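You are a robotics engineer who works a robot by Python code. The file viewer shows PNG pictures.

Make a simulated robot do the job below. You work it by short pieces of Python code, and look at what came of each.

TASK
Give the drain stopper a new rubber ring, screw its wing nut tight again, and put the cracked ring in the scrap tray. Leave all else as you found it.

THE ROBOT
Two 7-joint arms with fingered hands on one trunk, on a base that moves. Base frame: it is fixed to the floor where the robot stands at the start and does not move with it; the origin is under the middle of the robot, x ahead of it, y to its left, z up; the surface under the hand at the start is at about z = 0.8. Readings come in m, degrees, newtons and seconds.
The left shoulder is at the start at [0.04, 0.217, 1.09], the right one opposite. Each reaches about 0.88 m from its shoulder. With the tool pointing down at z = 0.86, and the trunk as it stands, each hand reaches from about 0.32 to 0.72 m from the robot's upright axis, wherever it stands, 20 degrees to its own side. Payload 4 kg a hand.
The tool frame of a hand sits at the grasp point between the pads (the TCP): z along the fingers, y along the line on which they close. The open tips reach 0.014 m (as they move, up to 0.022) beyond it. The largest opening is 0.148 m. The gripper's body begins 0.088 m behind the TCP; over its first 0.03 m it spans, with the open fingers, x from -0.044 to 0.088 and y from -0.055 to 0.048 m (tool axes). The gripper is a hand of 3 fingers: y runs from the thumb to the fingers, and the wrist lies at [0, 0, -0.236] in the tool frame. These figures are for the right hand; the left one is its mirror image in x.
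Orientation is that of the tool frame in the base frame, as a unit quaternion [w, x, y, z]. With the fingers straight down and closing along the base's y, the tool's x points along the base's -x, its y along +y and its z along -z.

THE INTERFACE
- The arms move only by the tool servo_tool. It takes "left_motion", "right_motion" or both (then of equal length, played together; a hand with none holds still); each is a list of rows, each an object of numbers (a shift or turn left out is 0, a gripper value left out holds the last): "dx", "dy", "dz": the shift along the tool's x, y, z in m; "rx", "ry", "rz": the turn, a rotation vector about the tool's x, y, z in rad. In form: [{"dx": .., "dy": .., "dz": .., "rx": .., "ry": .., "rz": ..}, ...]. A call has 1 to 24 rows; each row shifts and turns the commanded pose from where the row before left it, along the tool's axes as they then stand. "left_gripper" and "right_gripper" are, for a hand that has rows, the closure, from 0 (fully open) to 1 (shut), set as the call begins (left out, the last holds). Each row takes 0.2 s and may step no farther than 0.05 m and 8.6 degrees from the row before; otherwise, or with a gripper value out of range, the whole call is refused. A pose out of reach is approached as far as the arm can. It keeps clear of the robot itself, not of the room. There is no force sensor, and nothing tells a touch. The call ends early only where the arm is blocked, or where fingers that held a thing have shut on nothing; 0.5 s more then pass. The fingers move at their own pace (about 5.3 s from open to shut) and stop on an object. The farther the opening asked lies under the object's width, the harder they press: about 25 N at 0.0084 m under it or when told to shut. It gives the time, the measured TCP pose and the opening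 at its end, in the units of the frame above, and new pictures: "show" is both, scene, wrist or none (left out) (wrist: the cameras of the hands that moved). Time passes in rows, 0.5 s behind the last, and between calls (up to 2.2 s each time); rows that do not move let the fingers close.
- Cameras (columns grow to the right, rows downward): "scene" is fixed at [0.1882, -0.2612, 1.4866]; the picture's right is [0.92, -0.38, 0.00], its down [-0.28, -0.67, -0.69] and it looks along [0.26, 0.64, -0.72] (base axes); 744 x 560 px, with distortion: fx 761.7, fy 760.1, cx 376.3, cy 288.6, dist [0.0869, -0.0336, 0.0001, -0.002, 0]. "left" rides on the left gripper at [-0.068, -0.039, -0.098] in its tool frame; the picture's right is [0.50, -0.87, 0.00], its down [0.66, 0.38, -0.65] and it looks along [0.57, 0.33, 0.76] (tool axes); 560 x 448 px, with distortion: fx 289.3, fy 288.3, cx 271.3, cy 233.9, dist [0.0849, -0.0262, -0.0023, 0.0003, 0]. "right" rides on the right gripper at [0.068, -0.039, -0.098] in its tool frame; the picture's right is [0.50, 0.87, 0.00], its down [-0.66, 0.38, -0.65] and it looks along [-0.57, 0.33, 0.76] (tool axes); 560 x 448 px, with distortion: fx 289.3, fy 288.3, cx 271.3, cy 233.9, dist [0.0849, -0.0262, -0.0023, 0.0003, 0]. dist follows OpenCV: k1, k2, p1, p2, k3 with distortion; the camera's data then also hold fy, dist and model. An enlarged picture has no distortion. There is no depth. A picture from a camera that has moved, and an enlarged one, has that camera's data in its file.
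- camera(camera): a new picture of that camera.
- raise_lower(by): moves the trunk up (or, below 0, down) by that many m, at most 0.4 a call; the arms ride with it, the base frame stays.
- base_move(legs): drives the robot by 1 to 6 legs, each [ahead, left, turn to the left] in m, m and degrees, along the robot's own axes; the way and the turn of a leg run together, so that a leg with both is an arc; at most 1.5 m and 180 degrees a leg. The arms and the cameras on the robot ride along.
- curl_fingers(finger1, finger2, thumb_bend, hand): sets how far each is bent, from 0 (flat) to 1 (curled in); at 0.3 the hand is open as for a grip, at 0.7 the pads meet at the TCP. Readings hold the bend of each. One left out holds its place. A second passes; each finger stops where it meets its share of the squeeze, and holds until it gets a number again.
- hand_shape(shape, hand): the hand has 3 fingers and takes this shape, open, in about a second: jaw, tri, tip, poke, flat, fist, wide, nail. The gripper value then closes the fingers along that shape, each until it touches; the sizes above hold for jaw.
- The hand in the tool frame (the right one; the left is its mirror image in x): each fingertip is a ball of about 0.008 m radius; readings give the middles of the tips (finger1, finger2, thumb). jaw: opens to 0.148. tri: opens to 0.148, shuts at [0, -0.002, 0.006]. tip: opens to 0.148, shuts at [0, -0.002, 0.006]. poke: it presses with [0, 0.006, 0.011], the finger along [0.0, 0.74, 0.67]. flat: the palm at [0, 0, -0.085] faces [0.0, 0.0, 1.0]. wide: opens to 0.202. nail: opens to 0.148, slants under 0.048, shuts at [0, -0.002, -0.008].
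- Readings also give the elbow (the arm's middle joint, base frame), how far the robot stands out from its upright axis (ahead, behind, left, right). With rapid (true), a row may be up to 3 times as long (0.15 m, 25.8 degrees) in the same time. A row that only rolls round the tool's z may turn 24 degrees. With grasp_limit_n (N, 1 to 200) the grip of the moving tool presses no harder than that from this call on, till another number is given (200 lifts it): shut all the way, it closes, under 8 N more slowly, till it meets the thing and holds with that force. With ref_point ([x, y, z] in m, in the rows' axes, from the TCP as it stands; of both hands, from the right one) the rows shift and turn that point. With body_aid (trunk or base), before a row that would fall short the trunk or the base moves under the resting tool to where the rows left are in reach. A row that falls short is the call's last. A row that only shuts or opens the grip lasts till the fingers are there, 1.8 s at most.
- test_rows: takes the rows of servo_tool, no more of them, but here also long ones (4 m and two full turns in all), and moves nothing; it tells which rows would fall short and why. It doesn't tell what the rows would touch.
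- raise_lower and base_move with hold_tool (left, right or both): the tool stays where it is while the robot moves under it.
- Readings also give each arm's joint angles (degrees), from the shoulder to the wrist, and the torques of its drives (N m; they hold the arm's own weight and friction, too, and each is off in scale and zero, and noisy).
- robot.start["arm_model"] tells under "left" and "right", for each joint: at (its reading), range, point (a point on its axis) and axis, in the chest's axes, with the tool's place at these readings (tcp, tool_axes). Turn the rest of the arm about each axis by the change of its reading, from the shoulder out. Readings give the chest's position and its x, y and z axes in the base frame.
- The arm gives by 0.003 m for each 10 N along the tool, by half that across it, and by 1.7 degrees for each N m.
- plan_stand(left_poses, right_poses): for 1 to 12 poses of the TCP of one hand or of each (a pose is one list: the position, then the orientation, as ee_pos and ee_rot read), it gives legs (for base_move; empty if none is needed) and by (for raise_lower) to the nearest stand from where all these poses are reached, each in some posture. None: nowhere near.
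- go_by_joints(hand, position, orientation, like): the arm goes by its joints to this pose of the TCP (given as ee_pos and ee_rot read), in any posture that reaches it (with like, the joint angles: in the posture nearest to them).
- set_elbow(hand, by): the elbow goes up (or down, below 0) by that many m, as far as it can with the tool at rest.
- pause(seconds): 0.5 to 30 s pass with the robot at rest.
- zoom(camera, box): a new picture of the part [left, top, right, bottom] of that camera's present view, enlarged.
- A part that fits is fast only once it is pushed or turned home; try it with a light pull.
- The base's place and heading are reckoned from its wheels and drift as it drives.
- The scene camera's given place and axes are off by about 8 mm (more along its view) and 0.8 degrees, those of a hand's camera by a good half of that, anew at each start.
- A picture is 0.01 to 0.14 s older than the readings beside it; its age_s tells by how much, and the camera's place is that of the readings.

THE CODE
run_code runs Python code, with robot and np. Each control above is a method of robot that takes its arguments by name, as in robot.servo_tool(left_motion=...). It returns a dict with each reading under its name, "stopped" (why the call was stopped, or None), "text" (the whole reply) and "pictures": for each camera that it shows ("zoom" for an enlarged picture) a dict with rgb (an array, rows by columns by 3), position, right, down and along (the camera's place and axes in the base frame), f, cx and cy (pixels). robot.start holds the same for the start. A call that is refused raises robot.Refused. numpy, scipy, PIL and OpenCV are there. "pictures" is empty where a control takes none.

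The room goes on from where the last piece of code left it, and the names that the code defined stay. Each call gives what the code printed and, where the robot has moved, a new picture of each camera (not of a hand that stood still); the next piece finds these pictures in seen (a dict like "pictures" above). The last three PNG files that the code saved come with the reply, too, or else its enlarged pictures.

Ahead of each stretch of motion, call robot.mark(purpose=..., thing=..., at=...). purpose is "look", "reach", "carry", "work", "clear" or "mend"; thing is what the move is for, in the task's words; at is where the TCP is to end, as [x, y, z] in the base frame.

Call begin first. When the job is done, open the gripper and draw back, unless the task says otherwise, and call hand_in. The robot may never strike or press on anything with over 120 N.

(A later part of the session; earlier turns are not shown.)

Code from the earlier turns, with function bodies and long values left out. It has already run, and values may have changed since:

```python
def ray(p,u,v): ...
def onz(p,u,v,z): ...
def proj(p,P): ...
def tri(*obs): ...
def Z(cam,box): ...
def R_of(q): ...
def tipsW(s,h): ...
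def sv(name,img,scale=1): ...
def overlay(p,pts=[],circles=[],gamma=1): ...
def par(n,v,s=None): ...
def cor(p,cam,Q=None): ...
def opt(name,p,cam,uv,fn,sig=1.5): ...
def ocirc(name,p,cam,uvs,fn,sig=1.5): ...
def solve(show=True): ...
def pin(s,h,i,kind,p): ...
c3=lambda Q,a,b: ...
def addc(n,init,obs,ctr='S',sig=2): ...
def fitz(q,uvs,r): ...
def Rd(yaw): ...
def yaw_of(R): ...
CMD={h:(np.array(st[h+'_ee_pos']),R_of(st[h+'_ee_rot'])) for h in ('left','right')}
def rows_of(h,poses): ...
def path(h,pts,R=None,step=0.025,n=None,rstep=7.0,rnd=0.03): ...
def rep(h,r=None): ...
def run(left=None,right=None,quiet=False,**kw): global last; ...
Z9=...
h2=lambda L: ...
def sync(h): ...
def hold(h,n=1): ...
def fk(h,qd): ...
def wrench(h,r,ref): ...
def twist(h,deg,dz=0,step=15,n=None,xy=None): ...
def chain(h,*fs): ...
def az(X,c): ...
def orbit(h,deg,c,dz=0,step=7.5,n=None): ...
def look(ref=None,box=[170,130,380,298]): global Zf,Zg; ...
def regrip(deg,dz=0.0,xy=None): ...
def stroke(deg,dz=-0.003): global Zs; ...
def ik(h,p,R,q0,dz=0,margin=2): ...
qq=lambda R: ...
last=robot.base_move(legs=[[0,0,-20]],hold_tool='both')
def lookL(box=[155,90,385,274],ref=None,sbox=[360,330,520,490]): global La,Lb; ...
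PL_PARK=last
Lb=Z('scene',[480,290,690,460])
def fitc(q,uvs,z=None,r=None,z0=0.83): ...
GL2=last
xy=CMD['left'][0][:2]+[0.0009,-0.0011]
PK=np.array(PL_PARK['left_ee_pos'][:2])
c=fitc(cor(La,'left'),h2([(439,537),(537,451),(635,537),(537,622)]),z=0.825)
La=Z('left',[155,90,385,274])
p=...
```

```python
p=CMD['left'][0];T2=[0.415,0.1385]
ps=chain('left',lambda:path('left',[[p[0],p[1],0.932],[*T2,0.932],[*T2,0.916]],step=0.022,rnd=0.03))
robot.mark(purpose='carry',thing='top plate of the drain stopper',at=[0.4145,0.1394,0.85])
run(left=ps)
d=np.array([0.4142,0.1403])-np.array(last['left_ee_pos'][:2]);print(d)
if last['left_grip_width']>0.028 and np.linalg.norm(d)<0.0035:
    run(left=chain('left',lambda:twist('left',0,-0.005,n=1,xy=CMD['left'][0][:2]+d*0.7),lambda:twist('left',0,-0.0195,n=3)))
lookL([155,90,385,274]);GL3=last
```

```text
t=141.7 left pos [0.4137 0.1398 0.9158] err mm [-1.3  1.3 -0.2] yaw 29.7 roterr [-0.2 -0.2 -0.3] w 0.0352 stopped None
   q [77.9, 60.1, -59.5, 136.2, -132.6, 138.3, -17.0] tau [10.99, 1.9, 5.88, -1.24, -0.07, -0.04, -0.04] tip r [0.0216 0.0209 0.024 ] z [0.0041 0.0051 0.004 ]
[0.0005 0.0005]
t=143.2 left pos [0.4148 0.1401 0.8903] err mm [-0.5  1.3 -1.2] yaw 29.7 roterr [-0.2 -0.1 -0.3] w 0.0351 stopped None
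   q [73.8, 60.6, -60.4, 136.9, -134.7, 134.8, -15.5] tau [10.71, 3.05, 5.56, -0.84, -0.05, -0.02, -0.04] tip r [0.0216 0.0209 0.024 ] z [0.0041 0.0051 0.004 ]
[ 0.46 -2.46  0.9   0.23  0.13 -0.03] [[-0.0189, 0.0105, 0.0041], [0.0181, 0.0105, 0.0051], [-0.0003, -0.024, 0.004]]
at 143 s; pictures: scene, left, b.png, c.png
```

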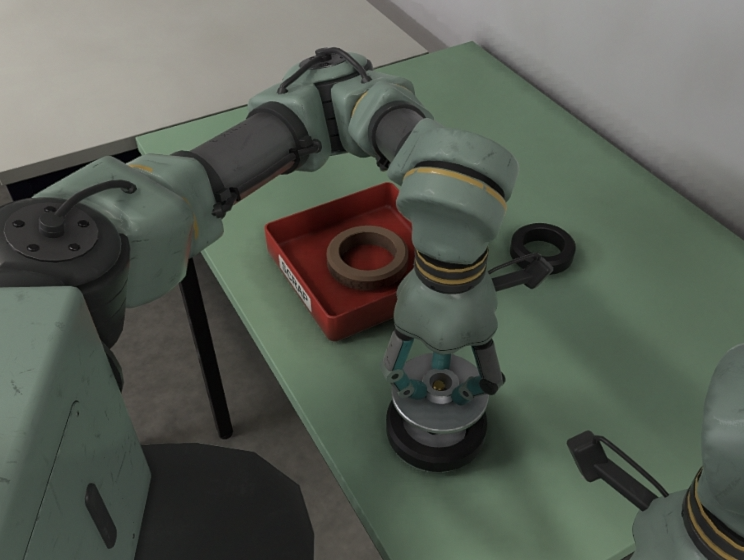

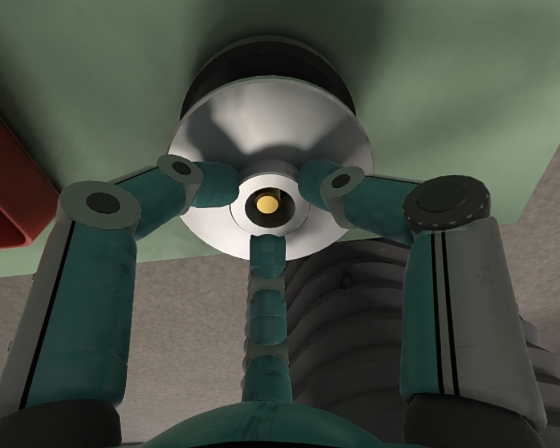

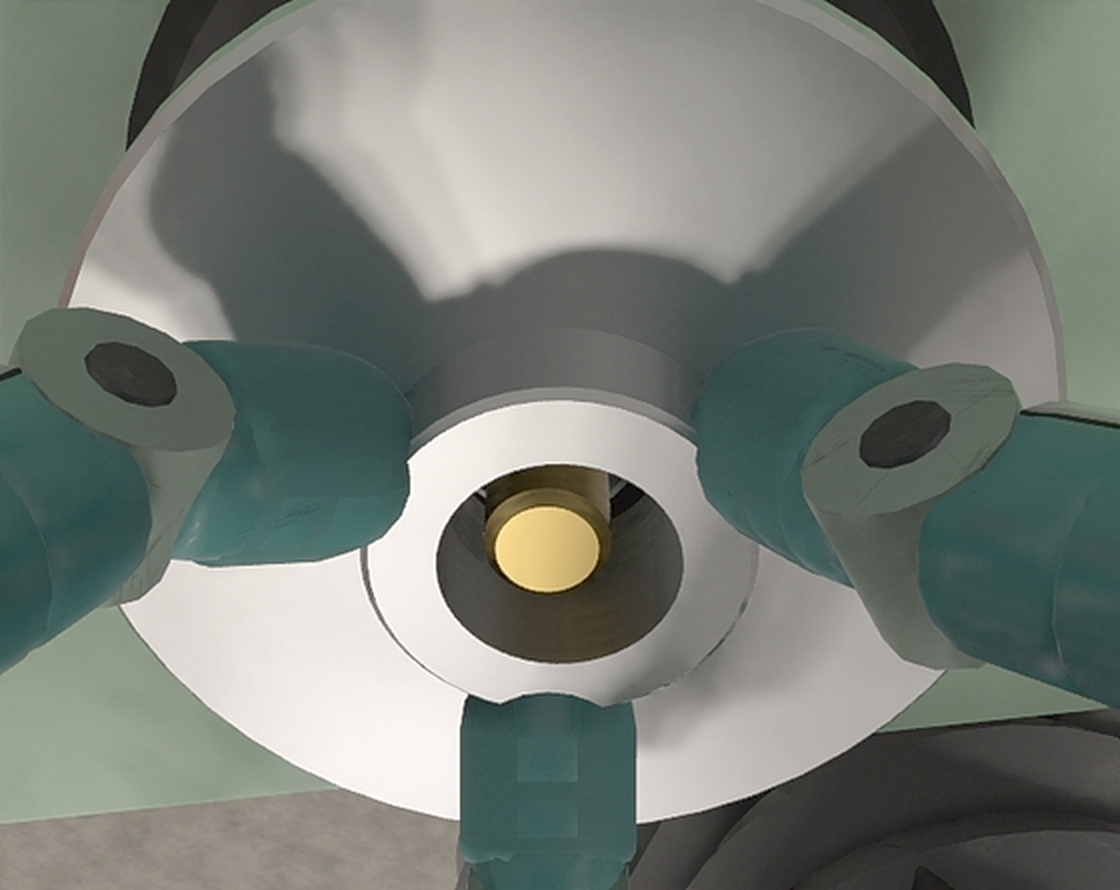

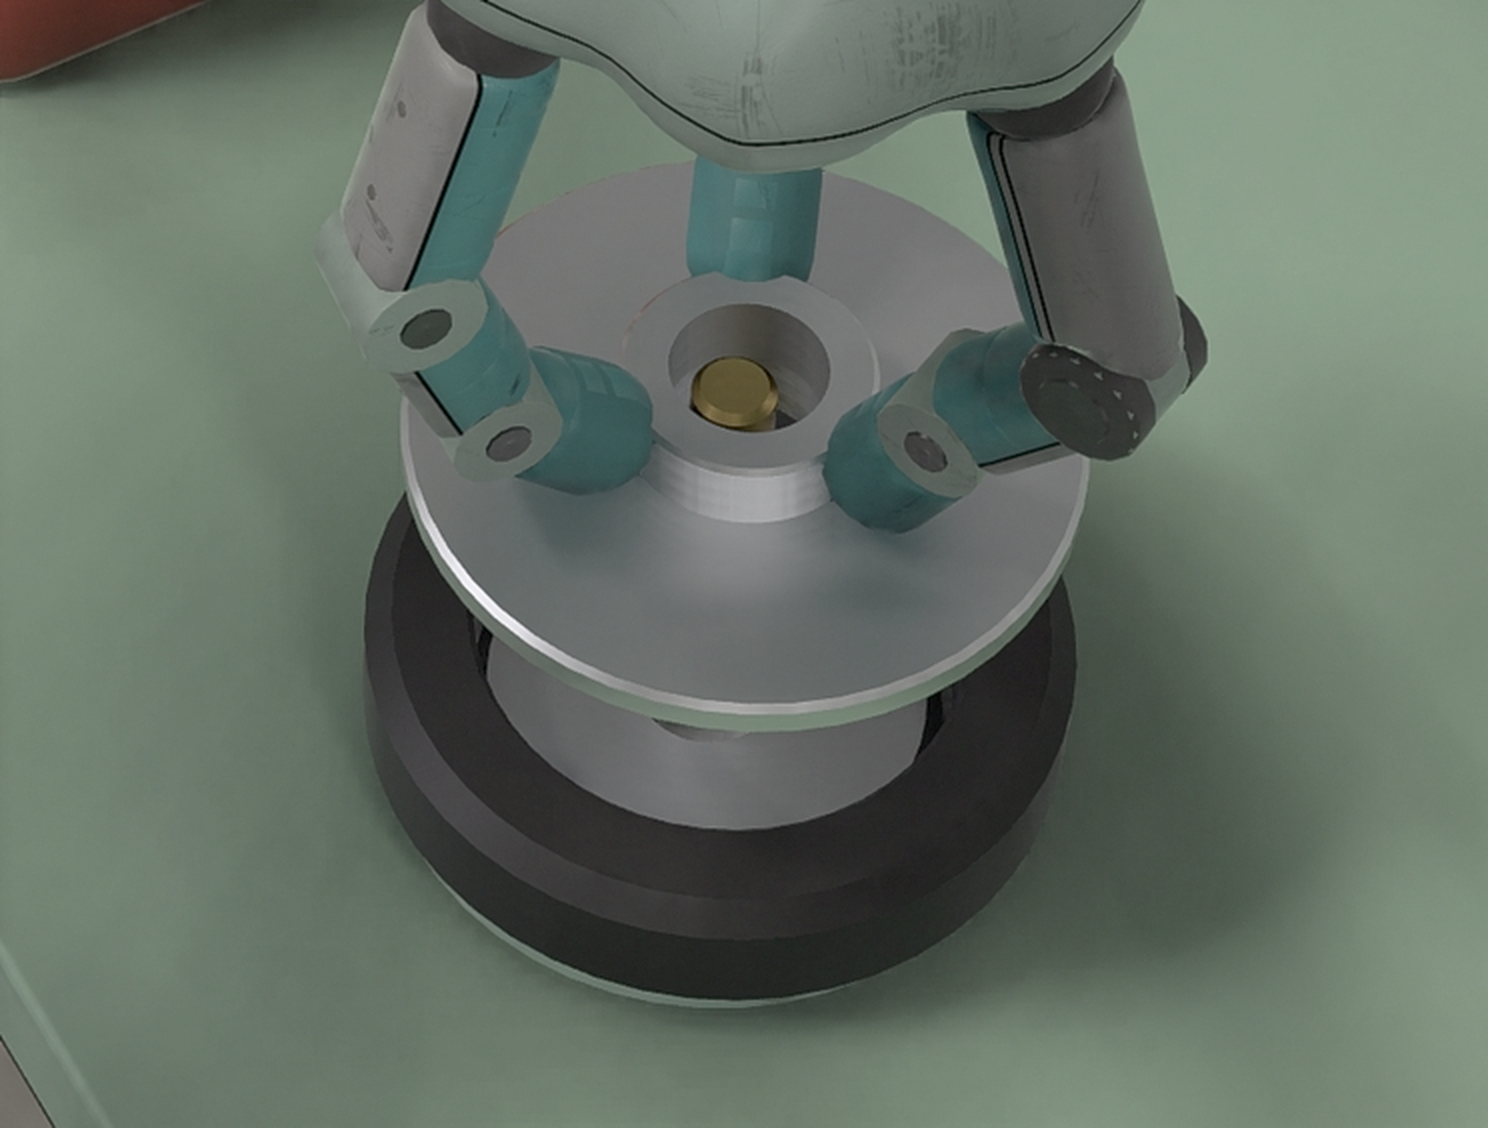

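```python
ql,qs_=cor(La,'left'),cor(Lb,'scene')
pl=onz(ql,547/2,548/2,0.8847);psn=onz(qs_,735/2,386/2,0.8847)
best=None
for z in np.arange(0.884,0.893,0.0002):
    a=fitc(ql,h2([(436,563),(560,464),(683,563),(560,663)]),z=z)[0][:2]-pl[:2]
    b=fitc(qs_,h2([(668,364),(747,303),(830,372),(752,432)]),z=z)[0][:2]-psn[:2]
    if best is None or np.linalg.norm(a-b)<best[0]: best=(np.linalg.norm(a-b),z,a,b)
print(best,pl,psn)
d=-(best[2]+best[3])/2
run(left=chain('left',lambda:twist('left',0,0,n=1,xy=CMD['left'][0][:2]+d),lambda:twist('left',0,-0.009,n=3)))
lookL([155,90,385,274],GL3)
```

```text
(np.float64(4.702766070589432e-05), np.float64(0.8897999999999994), array([ 0.0013, -0.0012]), array([ 0.0013, -0.0011])) [0.4127 0.1394 0.8847] [0.4141 0.1399 0.8847]
t=144.7 left pos [0.4139 0.1405 0.8815] err mm [-0.2  0.5 -1. ] yaw 29.5 roterr [-0.2 -0.2 -0.5] w 0.035 stopped None
   q [72.3, 60.9, -60.7, 137.4, -135.4, 133.5, -14.9] tau [10.91, 3.44, 5.81, -0.8, -0.12, -0.06, -0.06] tip r [0.0216 0.021  0.024 ] z [0.0041 0.0057 0.004 ]
[-0.01  0.63  0.72 -0.06 -0.06 -0.02] [[-0.0189, 0.0105, 0.0041], [0.0176, 0.0114, 0.0057], [-0.0003, -0.024, 0.004]]
at 145 s; pictures: scene, left, b.png, c.png
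```

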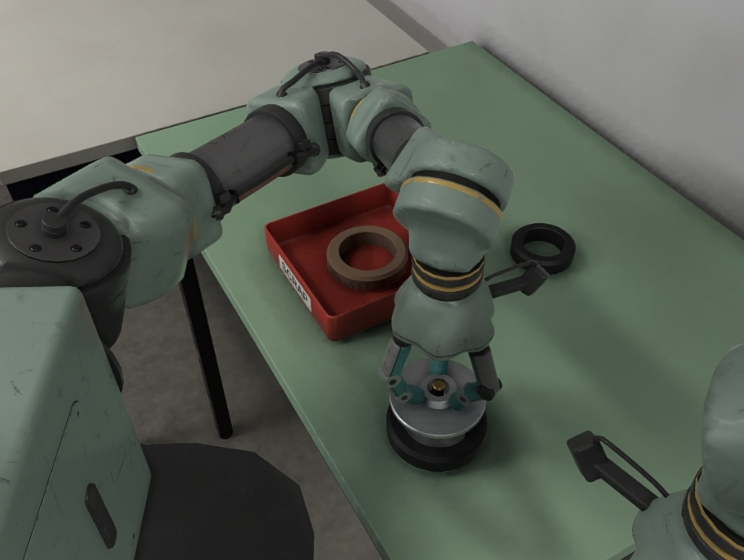

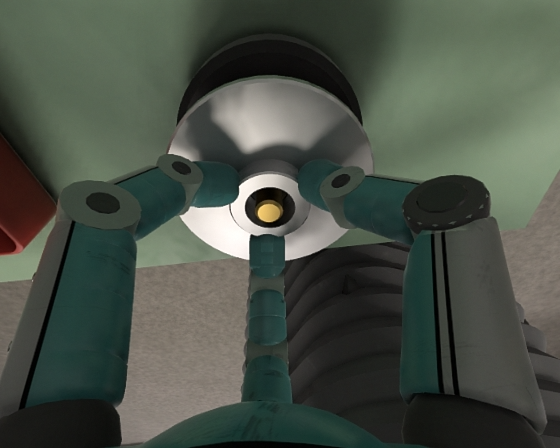

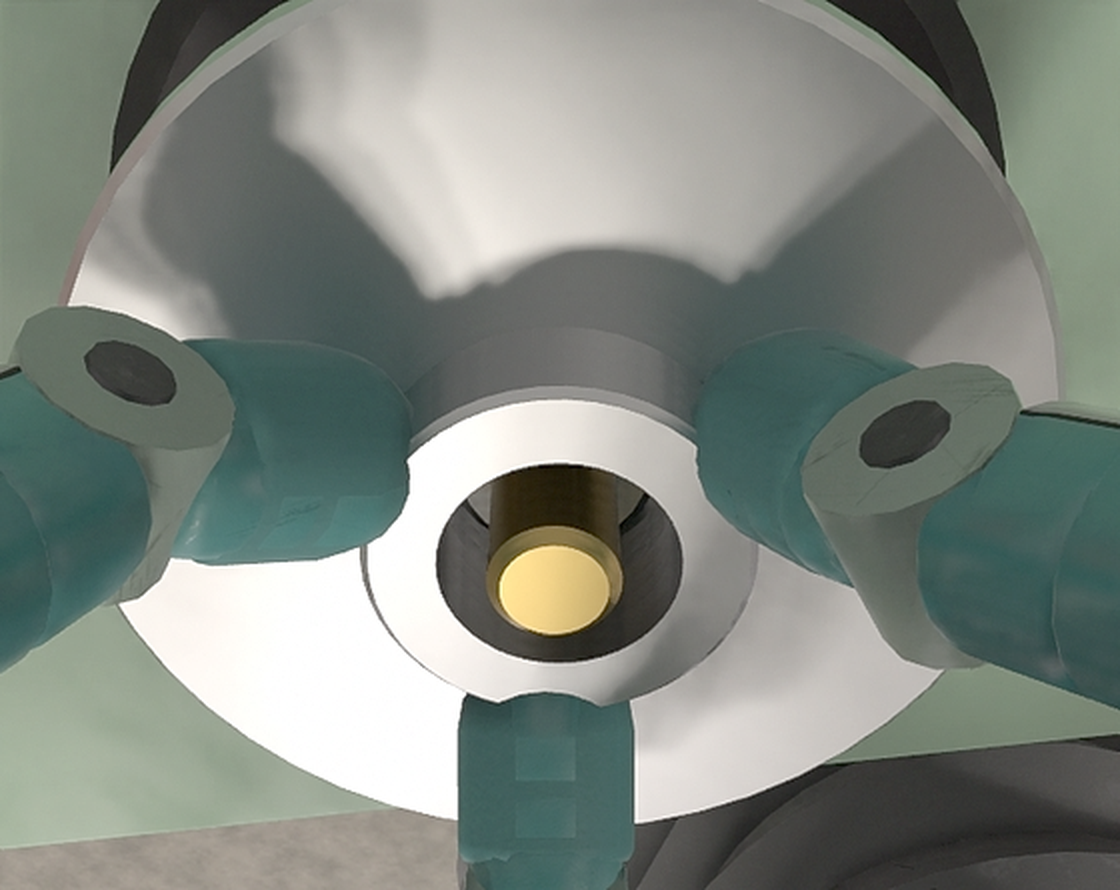

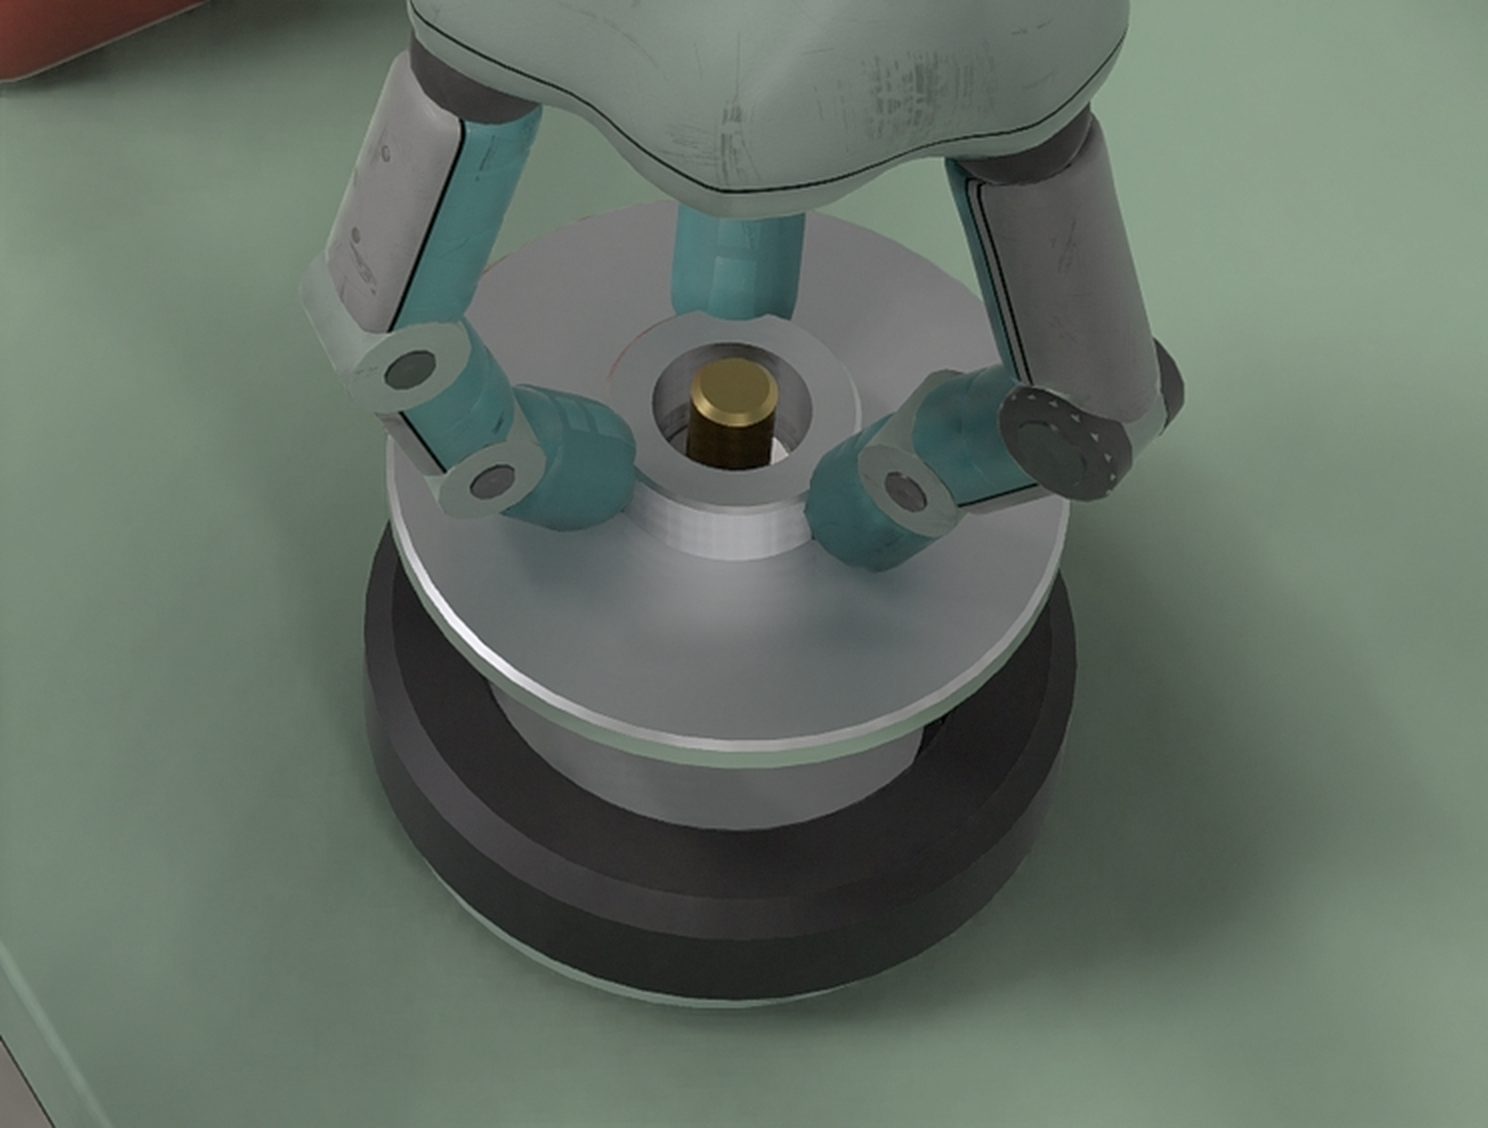

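```python
run(left=chain('left',lambda:twist('left',0,-0.024,n=3),lambda:twist('left',0,-0.012,n=3)))
lookL([155,110,385,294],GL3)
```

```text
t=146.6 left pos [0.414  0.142  0.8495] err mm [-0.1  2.   3. ] yaw 29.7 roterr [-0.1 -0.  -0.3] w 0.0352 stopped None
   q [67.1, 61.5, -62.2, 137.4, -138.5, 128.8, -13.5] tau [8.5, 3.66, 3.2, -0.56, -0.2, -0.12, -0.04] tip r [0.0216 0.0216 0.024 ] z [0.0041 0.0042 0.004 ]
[-0.49  0.77 -9.32 -0.05 -0.27 -0.02] [[-0.0189, 0.0105, 0.0041], [0.0183, 0.0115, 0.0042], [-0.0003, -0.024, 0.004]]
at 147 s; pictures: scene, left, b.png, c.png
```

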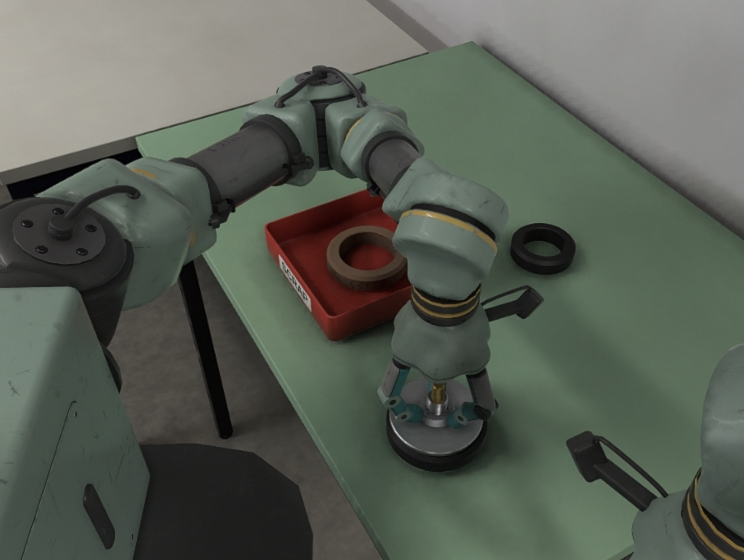

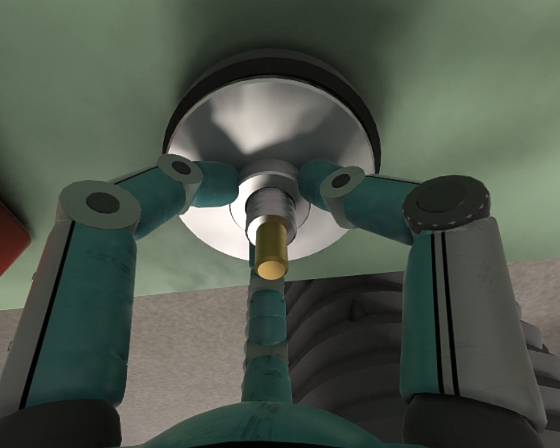

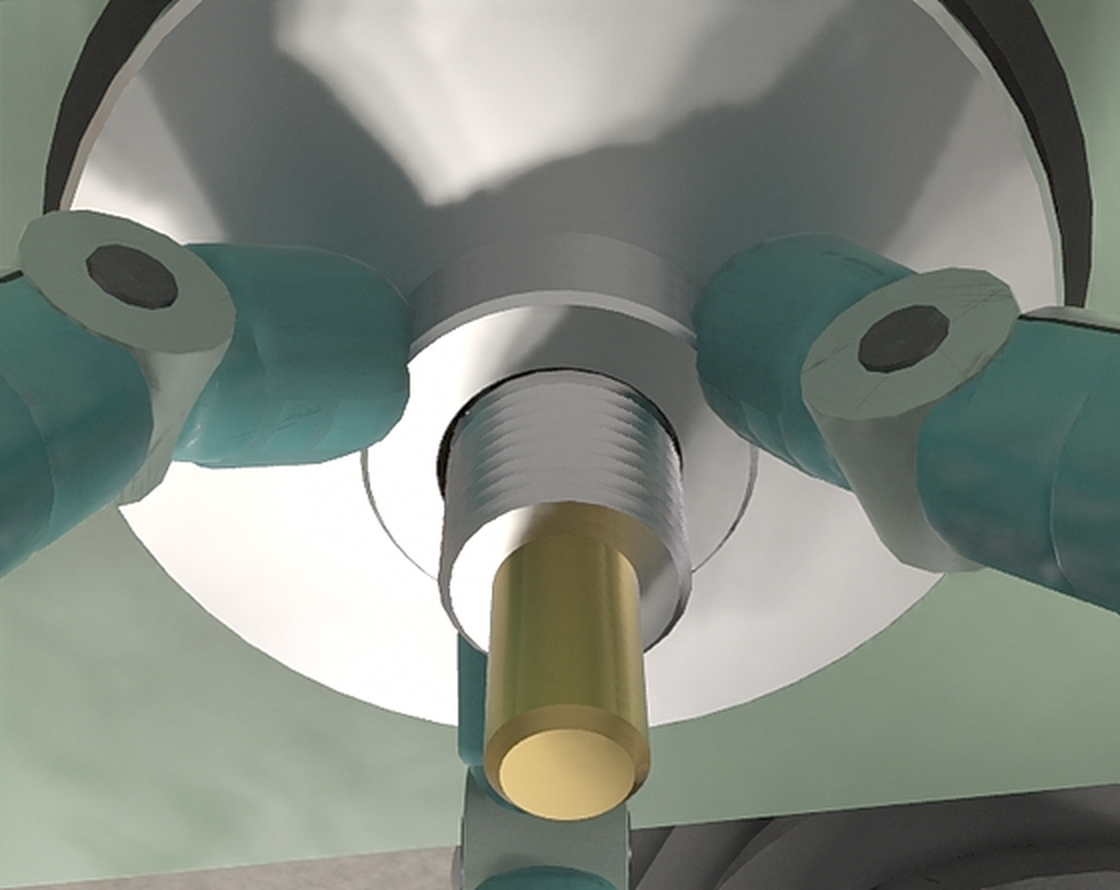

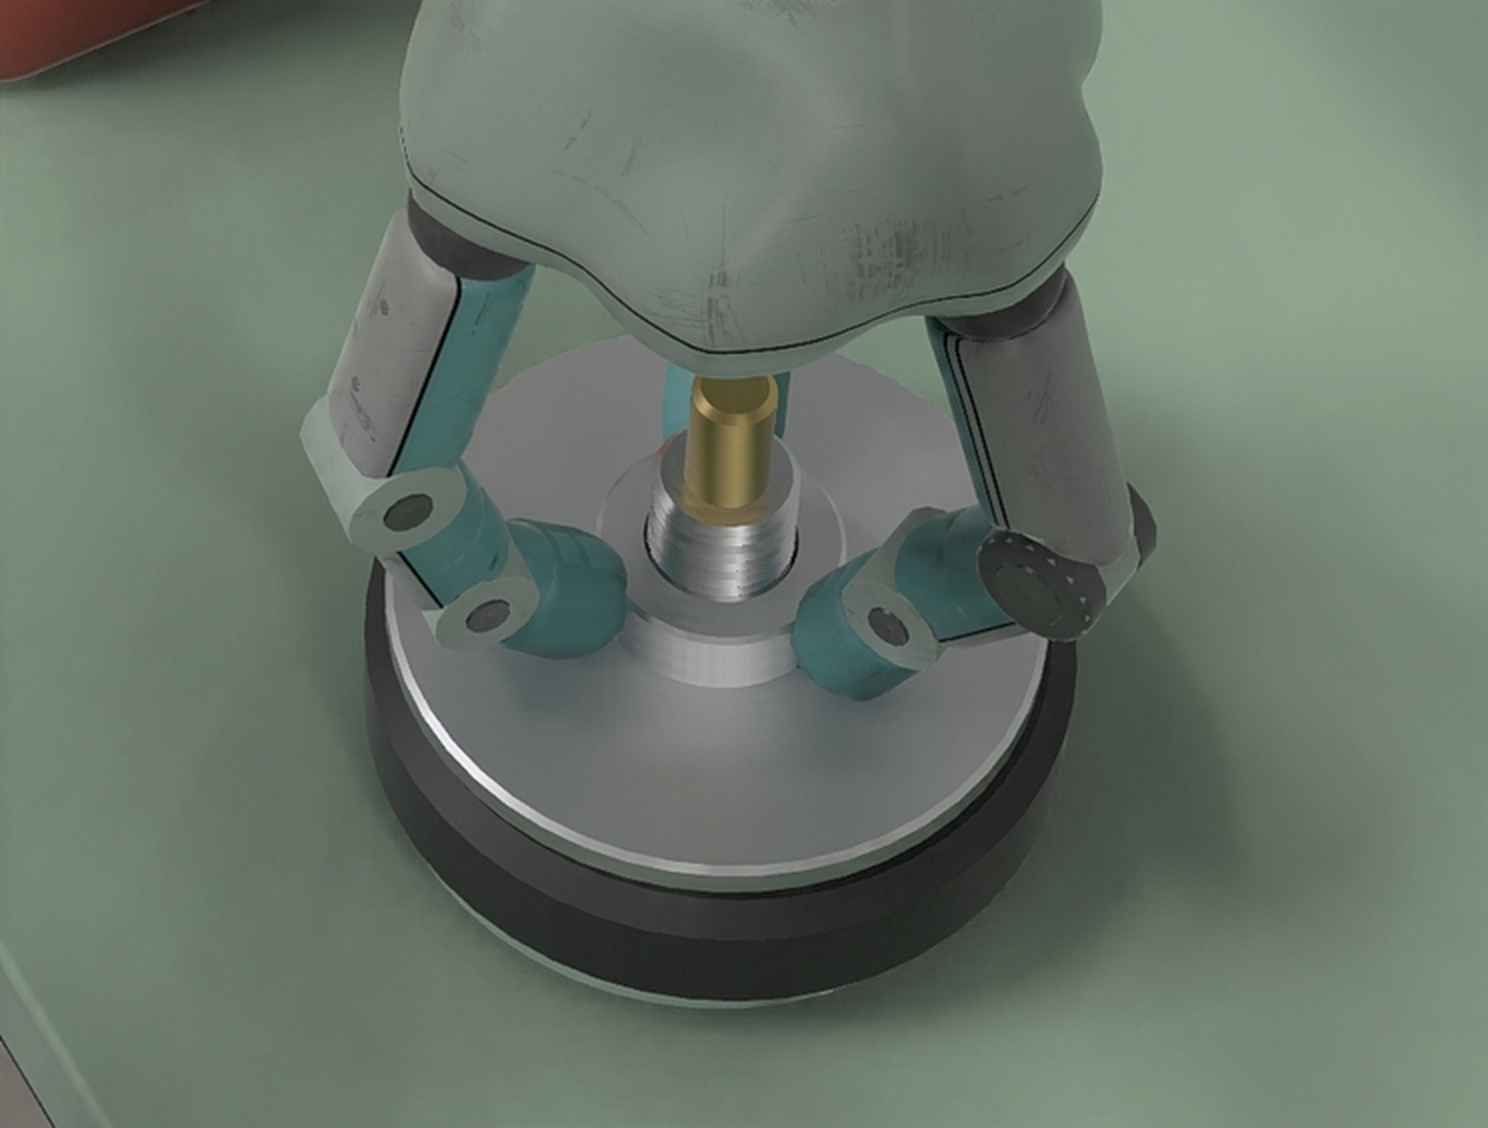

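```python
robot.mark(purpose='clear',thing='top plate of the drain stopper',at=[0.50,0.265,0.97])
run(left=twist('left',0,0.004,n=2),left_gripper=0.6)
p=CMD['left'][0]
run(left=path('left',[[p[0],p[1],0.935],[0.50,0.265,0.97]],step=0.028,rnd=0.03),left_gripper=0.0)
robot.mark(purpose='carry',thing='wing nut',at=[0.463,0.009,0.95])
last=robot.base_move(legs=[[0,0,20]]);print(last['text'])
for h in ('left','right'): CMD[h]=(np.array(last[h+'_ee_pos']),R_of(last[h+'_ee_rot']))
Zf=Z('right',[165,130,385,306]);Zg=Z('scene',[360,330,560,490])
sv('b.png',overlay(Zf,gamma=.6),2);sv('c.png',overlay(cor(Zg,'scene'),tipsW(last,'right'),gamma=.7),2)
```

```text
t=147.7 left pos [0.4128 0.1409 0.8499] err mm [-1.3  0.9 -0.6] yaw 29.7 roterr [-0.1 -0.  -0.3] w 0.0668 stopped None
   q [67.4, 61.5, -62.2, 137.5, -138.4, 129.0, -13.5] tau [9.94, 3.53, 4.66, -0.38, -0.04, 0.13, -0.06] tip r [0.0398 0.0393 0.0426] z [0.0049 0.0043 0.0066]
t=150.7 left pos [0.5002 0.2664 0.9691] err mm [ 0.2  1.4 -0.9] yaw 29.5 roterr [-0.2 -0.2 -0.5] w 0.148 stopped None
   q [93.5, 76.1, -71.0, 114.2, -135.0, 141.6, -55.5] tau [9.7, -0.06, 5.9, -1.3, -0.1, 0.02, -0.06] tip r [0.0821 0.0818 0.0822] z [0.006  0.0056 0.0061]
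time_s: 153.2
left_ee_pos: [0.3791, 0.4202, 0.9693]
left_ee_rot: [0.001, -0.417, 0.909, -0.001]
left_grip_width: 0.148
left_shape: jaw
left_bend: [0.3, 0.3, 0.3]
left_fingertips: [[-0.0712, 0.0408, 0.006], [0.0707, 0.0411, 0.0056], [-0.0007, -0.0822, 0.0061]]
left_joint angles: [93.6, 76.1, -71.0, 114.2, -135.0, 141.7, -55.5]
left_joint torques: [9.36, -0.47, 6.07, -1.16, -0.02, 0.04, 0.02]
left_elbow: [0.1599, 0.562, 1.1077]
right_ee_pos: [0.4637, 0.0067, 0.9503]
right_ee_rot: [0.002, 0.645, 0.764, 0.0]
right_grip_width: 0.0263
right_shape: jaw
right_bend: [0.62, 0.63, 0.63]
right_fingertips: [[0.0204, 0.012, 0.0052], [-0.0179, 0.0113, 0.0056], [-0.001, -0.021, 0.0057]]
right_joint angles: [116.1, 10.1, -107.9, 94.5, -92.0, 91.0, -139.6]
right_joint torques: [16.73, 2.35, 6.45, -3.49, 0.1, 0.16, 0.02]
right_elbow: [0.3688, -0.257, 1.2454]
trunk travel left (down, up): [-0.26, 0.246]
robot x, y, heading: [-0.0021, 0.0022, -0.4]
stands out: [0.524, 0.276, 0.637, 0.314]
chest position: [0.0043, 0.002, 1.0897]
chest axes: [[1.0, -0.0062, -0.004], [0.0062, 1.0, -0.002], [0.004, 0.0019, 1.0]]
at 153 s; pictures: scene, right, left, b.png, c.png
```

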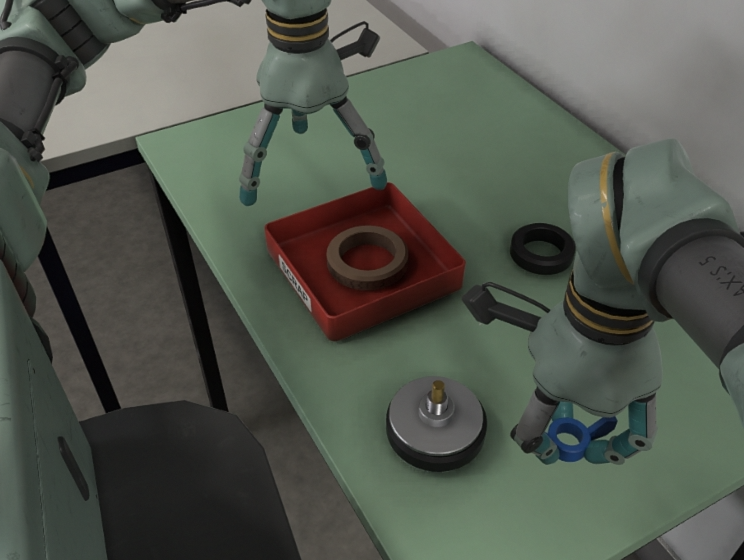

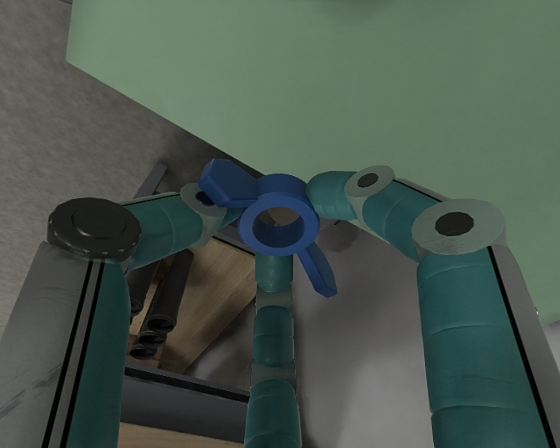

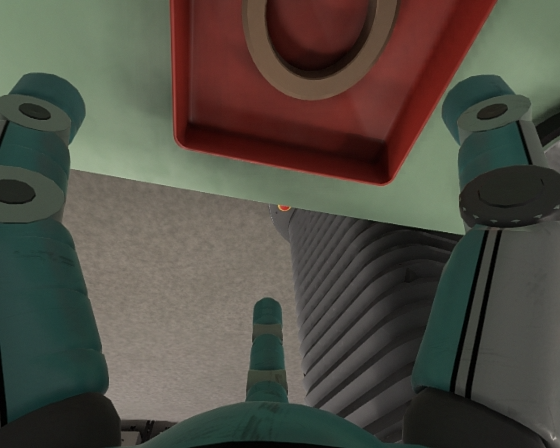

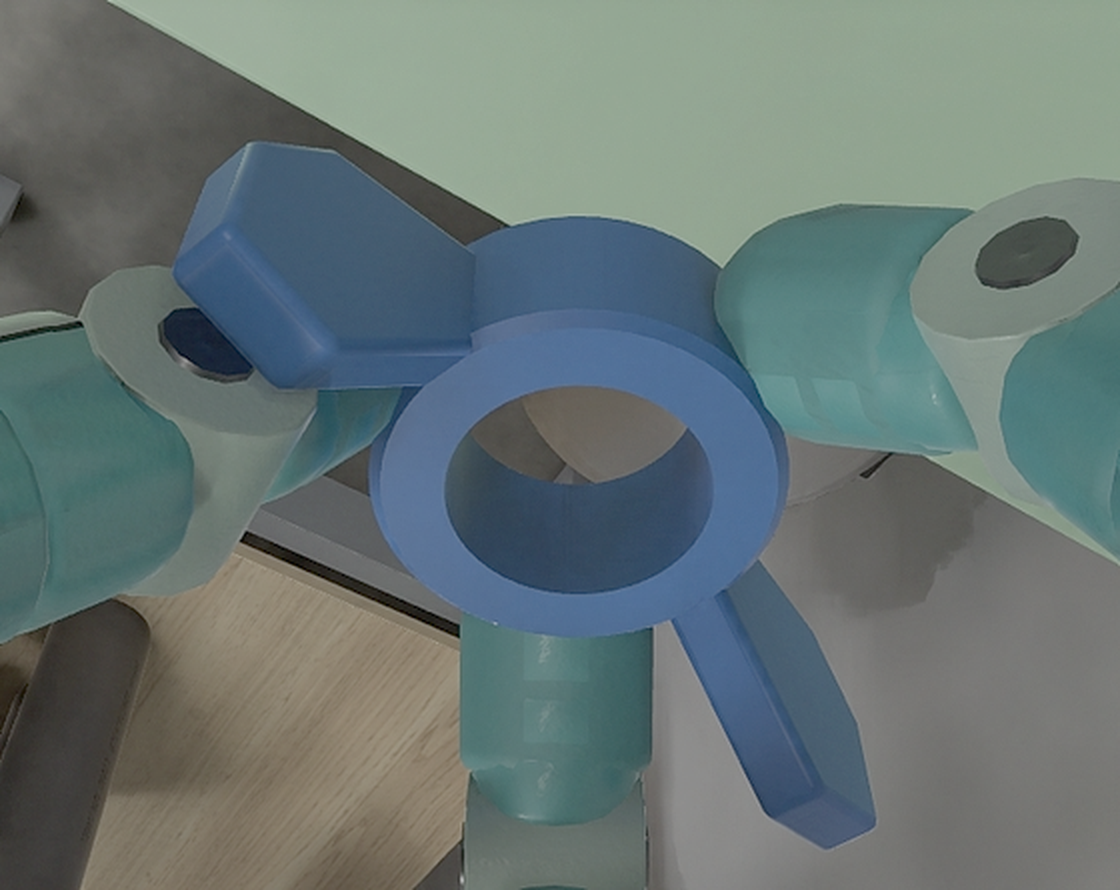

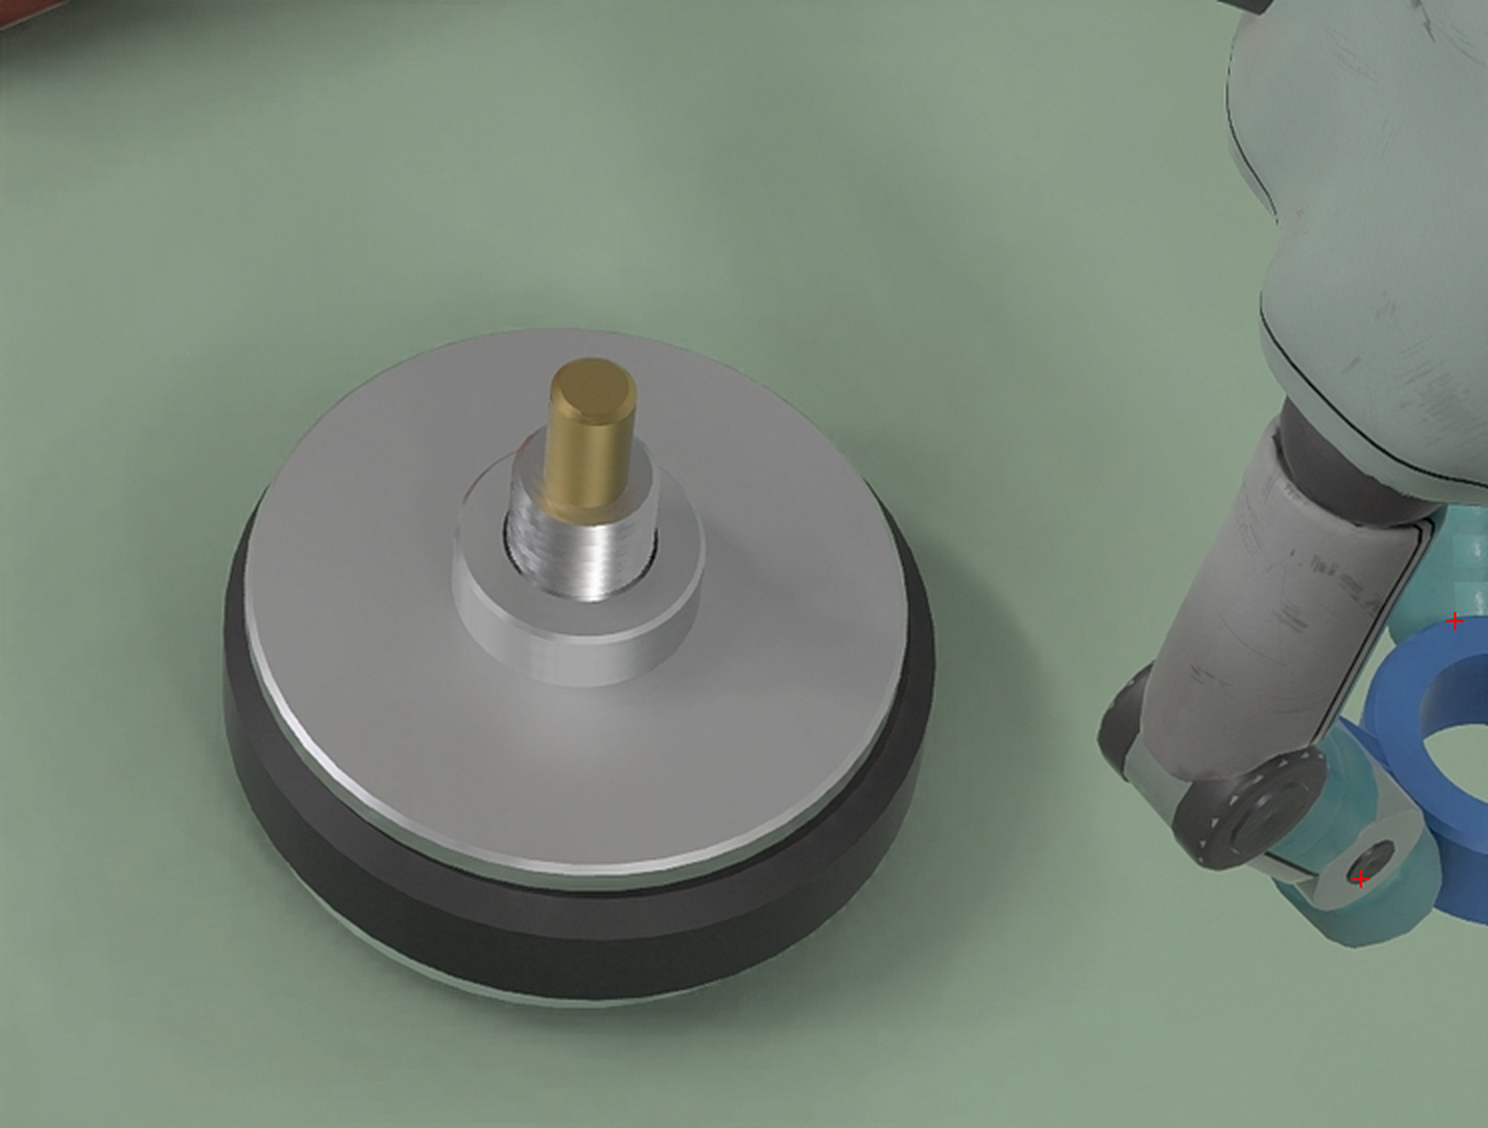

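```python
robot.mark(purpose='carry',thing='wing nut',at=[0.413,0.1376,0.868])
ps=path('right',[[0.413,0.1376,0.94],[0.413,0.1376,0.904]],Rd(-42.5),step=0.022)
t=robot.test_rows(right_motion=rows_of('right',ps))['text'];print(t)
if t.startswith('every'): run(right=ps)
def lookR(ref=None,box=[165,130,385,306],sbox=[360,330,520,490]):
    global Zf,Zg
    print(wrench('right',last,ref or last),last['right_fingertips'])
    Zf=Z('right',box);Zg=Z('scene',sbox)
    sv('b.png',overlay(Zf,gamma=.6),2);sv('c.png',overlay(Zg,gamma=.7),2)
lookR(box=[155,90,395,282])
```

```text
every row is in reach
right fingertips at the last pose, as now bent (base frame): [[0.407, 0.159, 0.9], [0.434, 0.133, 0.899], [0.4, 0.122, 0.899]]
t=156.6 right pos [0.4128 0.1371 0.9034] err mm [-0.2 -0.5 -0.6] yaw -42.7 roterr [ 0.1 -0.1 -0.2] w 0.0259 stopped None
   q [111.1, -8.6, -105.7, 86.8, -93.0, 87.2, -163.8] tau [15.34, 4.49, 6.7, -3.89, 0.08, 0.22, 0.06] tip r [0.0237 0.0212 0.021 ] z [0.0052 0.0056 0.0057]
[0. 0. 0. 0. 0. 0.] [[0.0204, 0.012, 0.0052], [-0.0179, 0.0113, 0.0056], [-0.001, -0.021, 0.0057]]
at 157 s; pictures: scene, right, b.png, c.png
```

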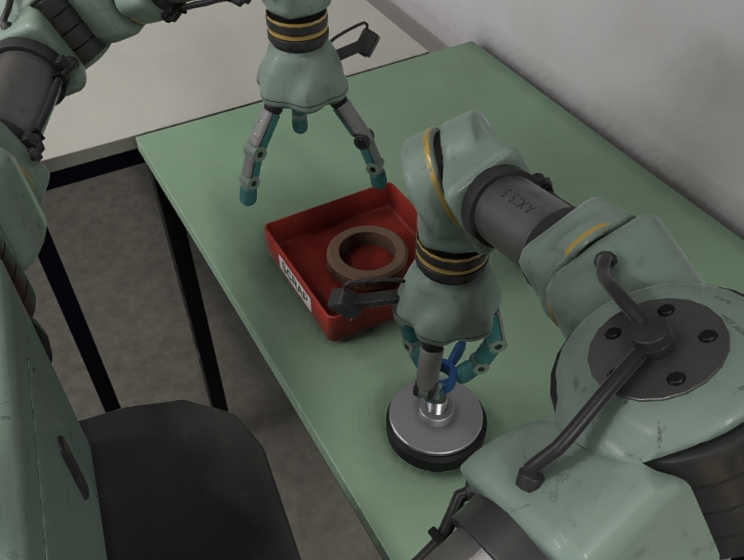

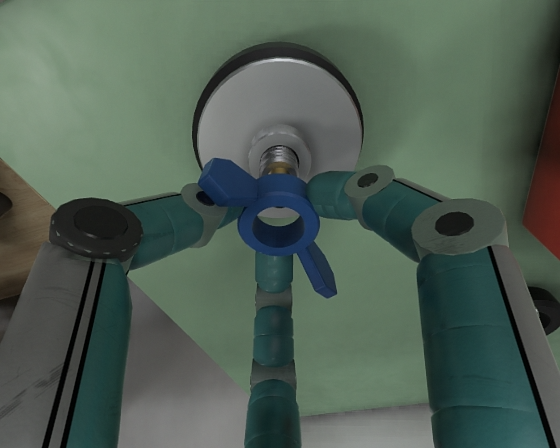

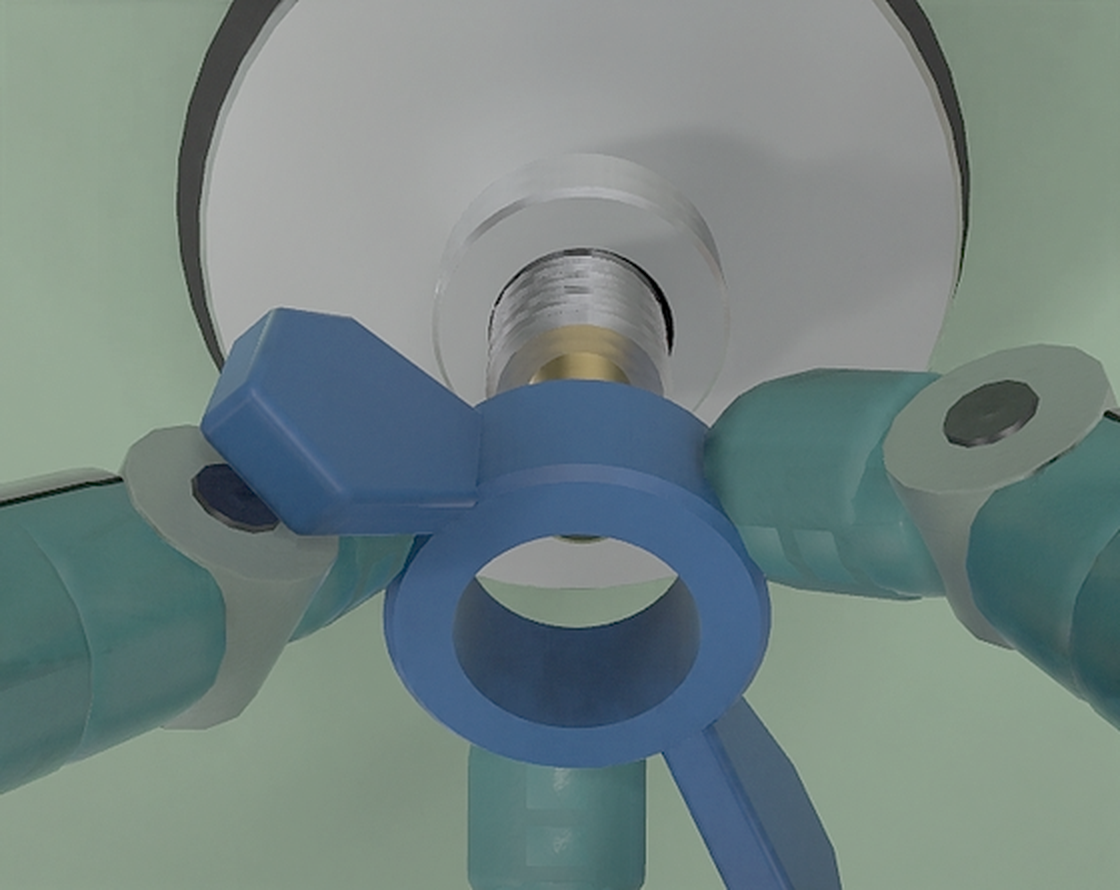

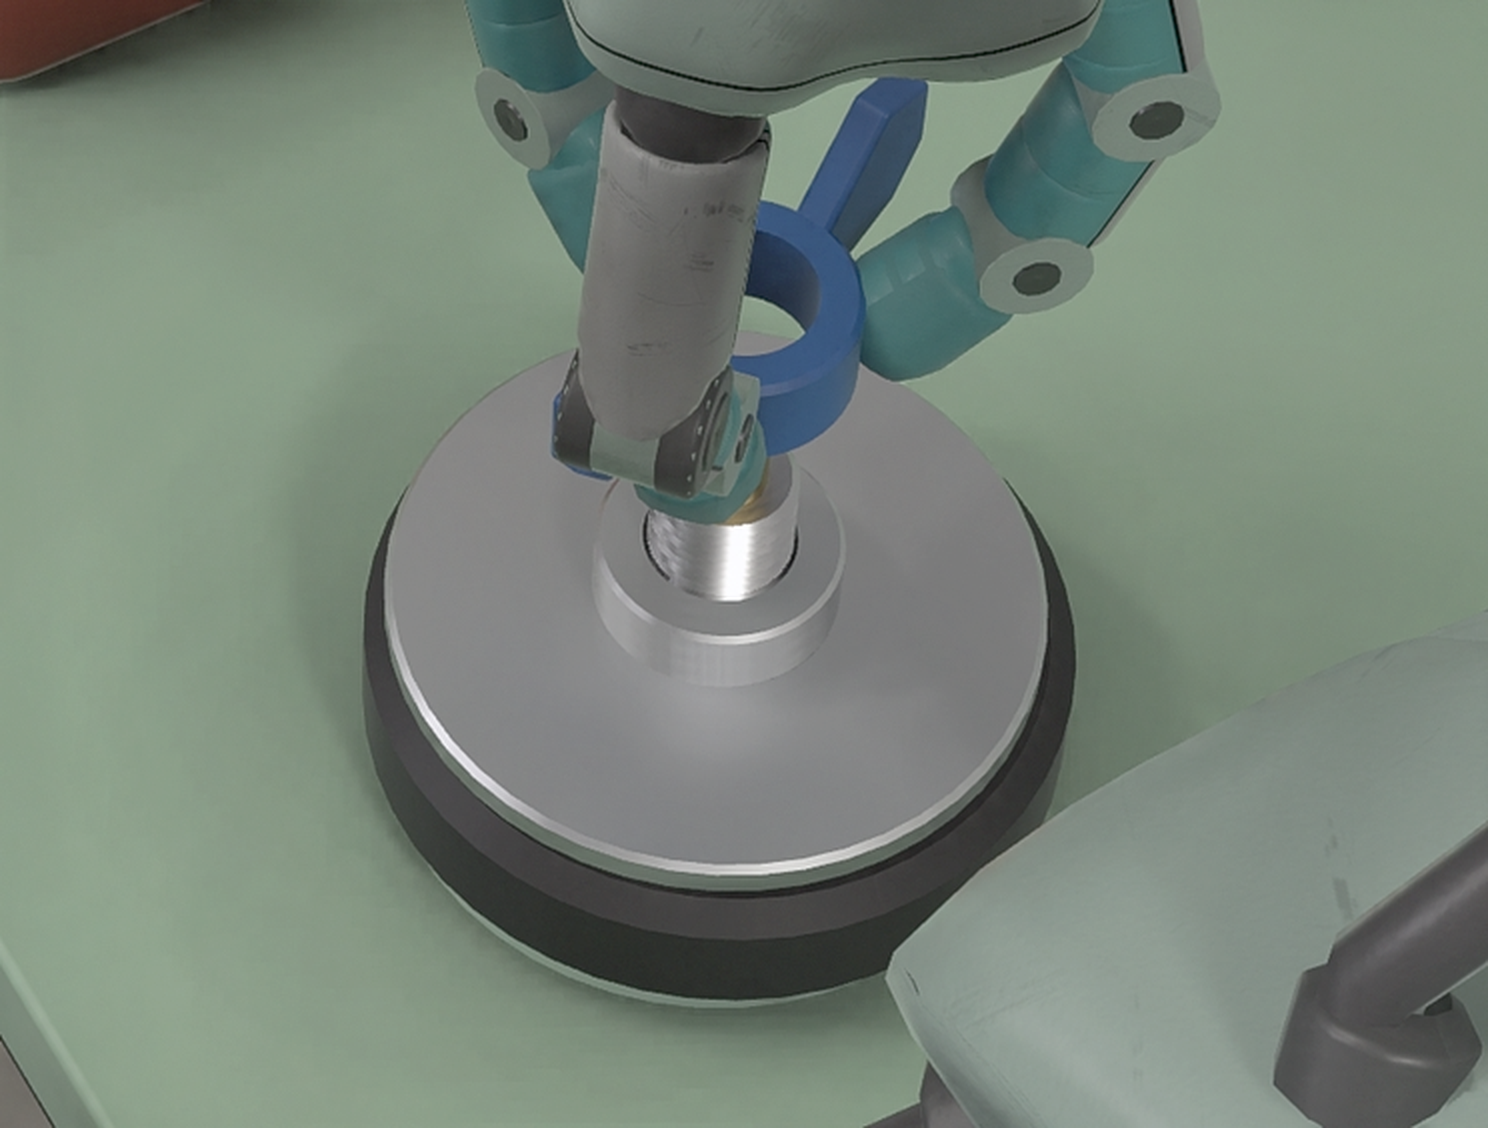

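```python
q=cor(Zf,'right')
rb=fitc(cor(Z9,'right'),h2([(438,574),(553,474),(668,574)]),z=0.8641);print('bore',rb)
nb=fitc(q,h2([(453,632),(576,536),(700,632),(576,727)]),r=rb[0][2],z0=0.9);print(nb)
sc=fitc(q,h2([(489,332),(581,248),(674,332)]),z=0.8484);print(sc)
d=sc[0][:2]+[0.0001,-0.0003]-nb[0][:2];print(d)
if np.linalg.norm(d)<0.005:
    run(right=chain('right',lambda:twist('right',0,-0.004,n=1,xy=CMD['right'][0][:2]+d),lambda:twist('right',0,-0.020,n=3)))
GR=last;lookR()
```

```text
bore (array([0.4108, 0.1376, 0.0109]), 0.0)
(array([0.4133, 0.1384, 0.9069]), 1e-05)
(array([0.4145, 0.1398, 0.0112]), 0.0)
[0.0013 0.0011]
t=158.1 right pos [0.4142 0.1389 0.8804] err mm [-0.1  0.2  0.4] yaw -42.7 roterr [ 0.1 -0.1 -0.2] w 0.0262 stopped None
   q [108.7, -9.3, -107.2, 86.8, -94.5, 85.2, -162.2] tau [15.49, 2.82, 6.57, -2.97, 0.1, 0.1, 0.06] tip r [0.0231 0.0212 0.021 ] z [0.0063 0.0056 0.0057]
[0. 0. 0. 0. 0. 0.] [[0.0199, 0.0118, 0.0063], [-0.0179, 0.0113, 0.0056], [-0.001, -0.021, 0.0057]]
at 158 s; pictures: scene, right, b.png, c.png
```

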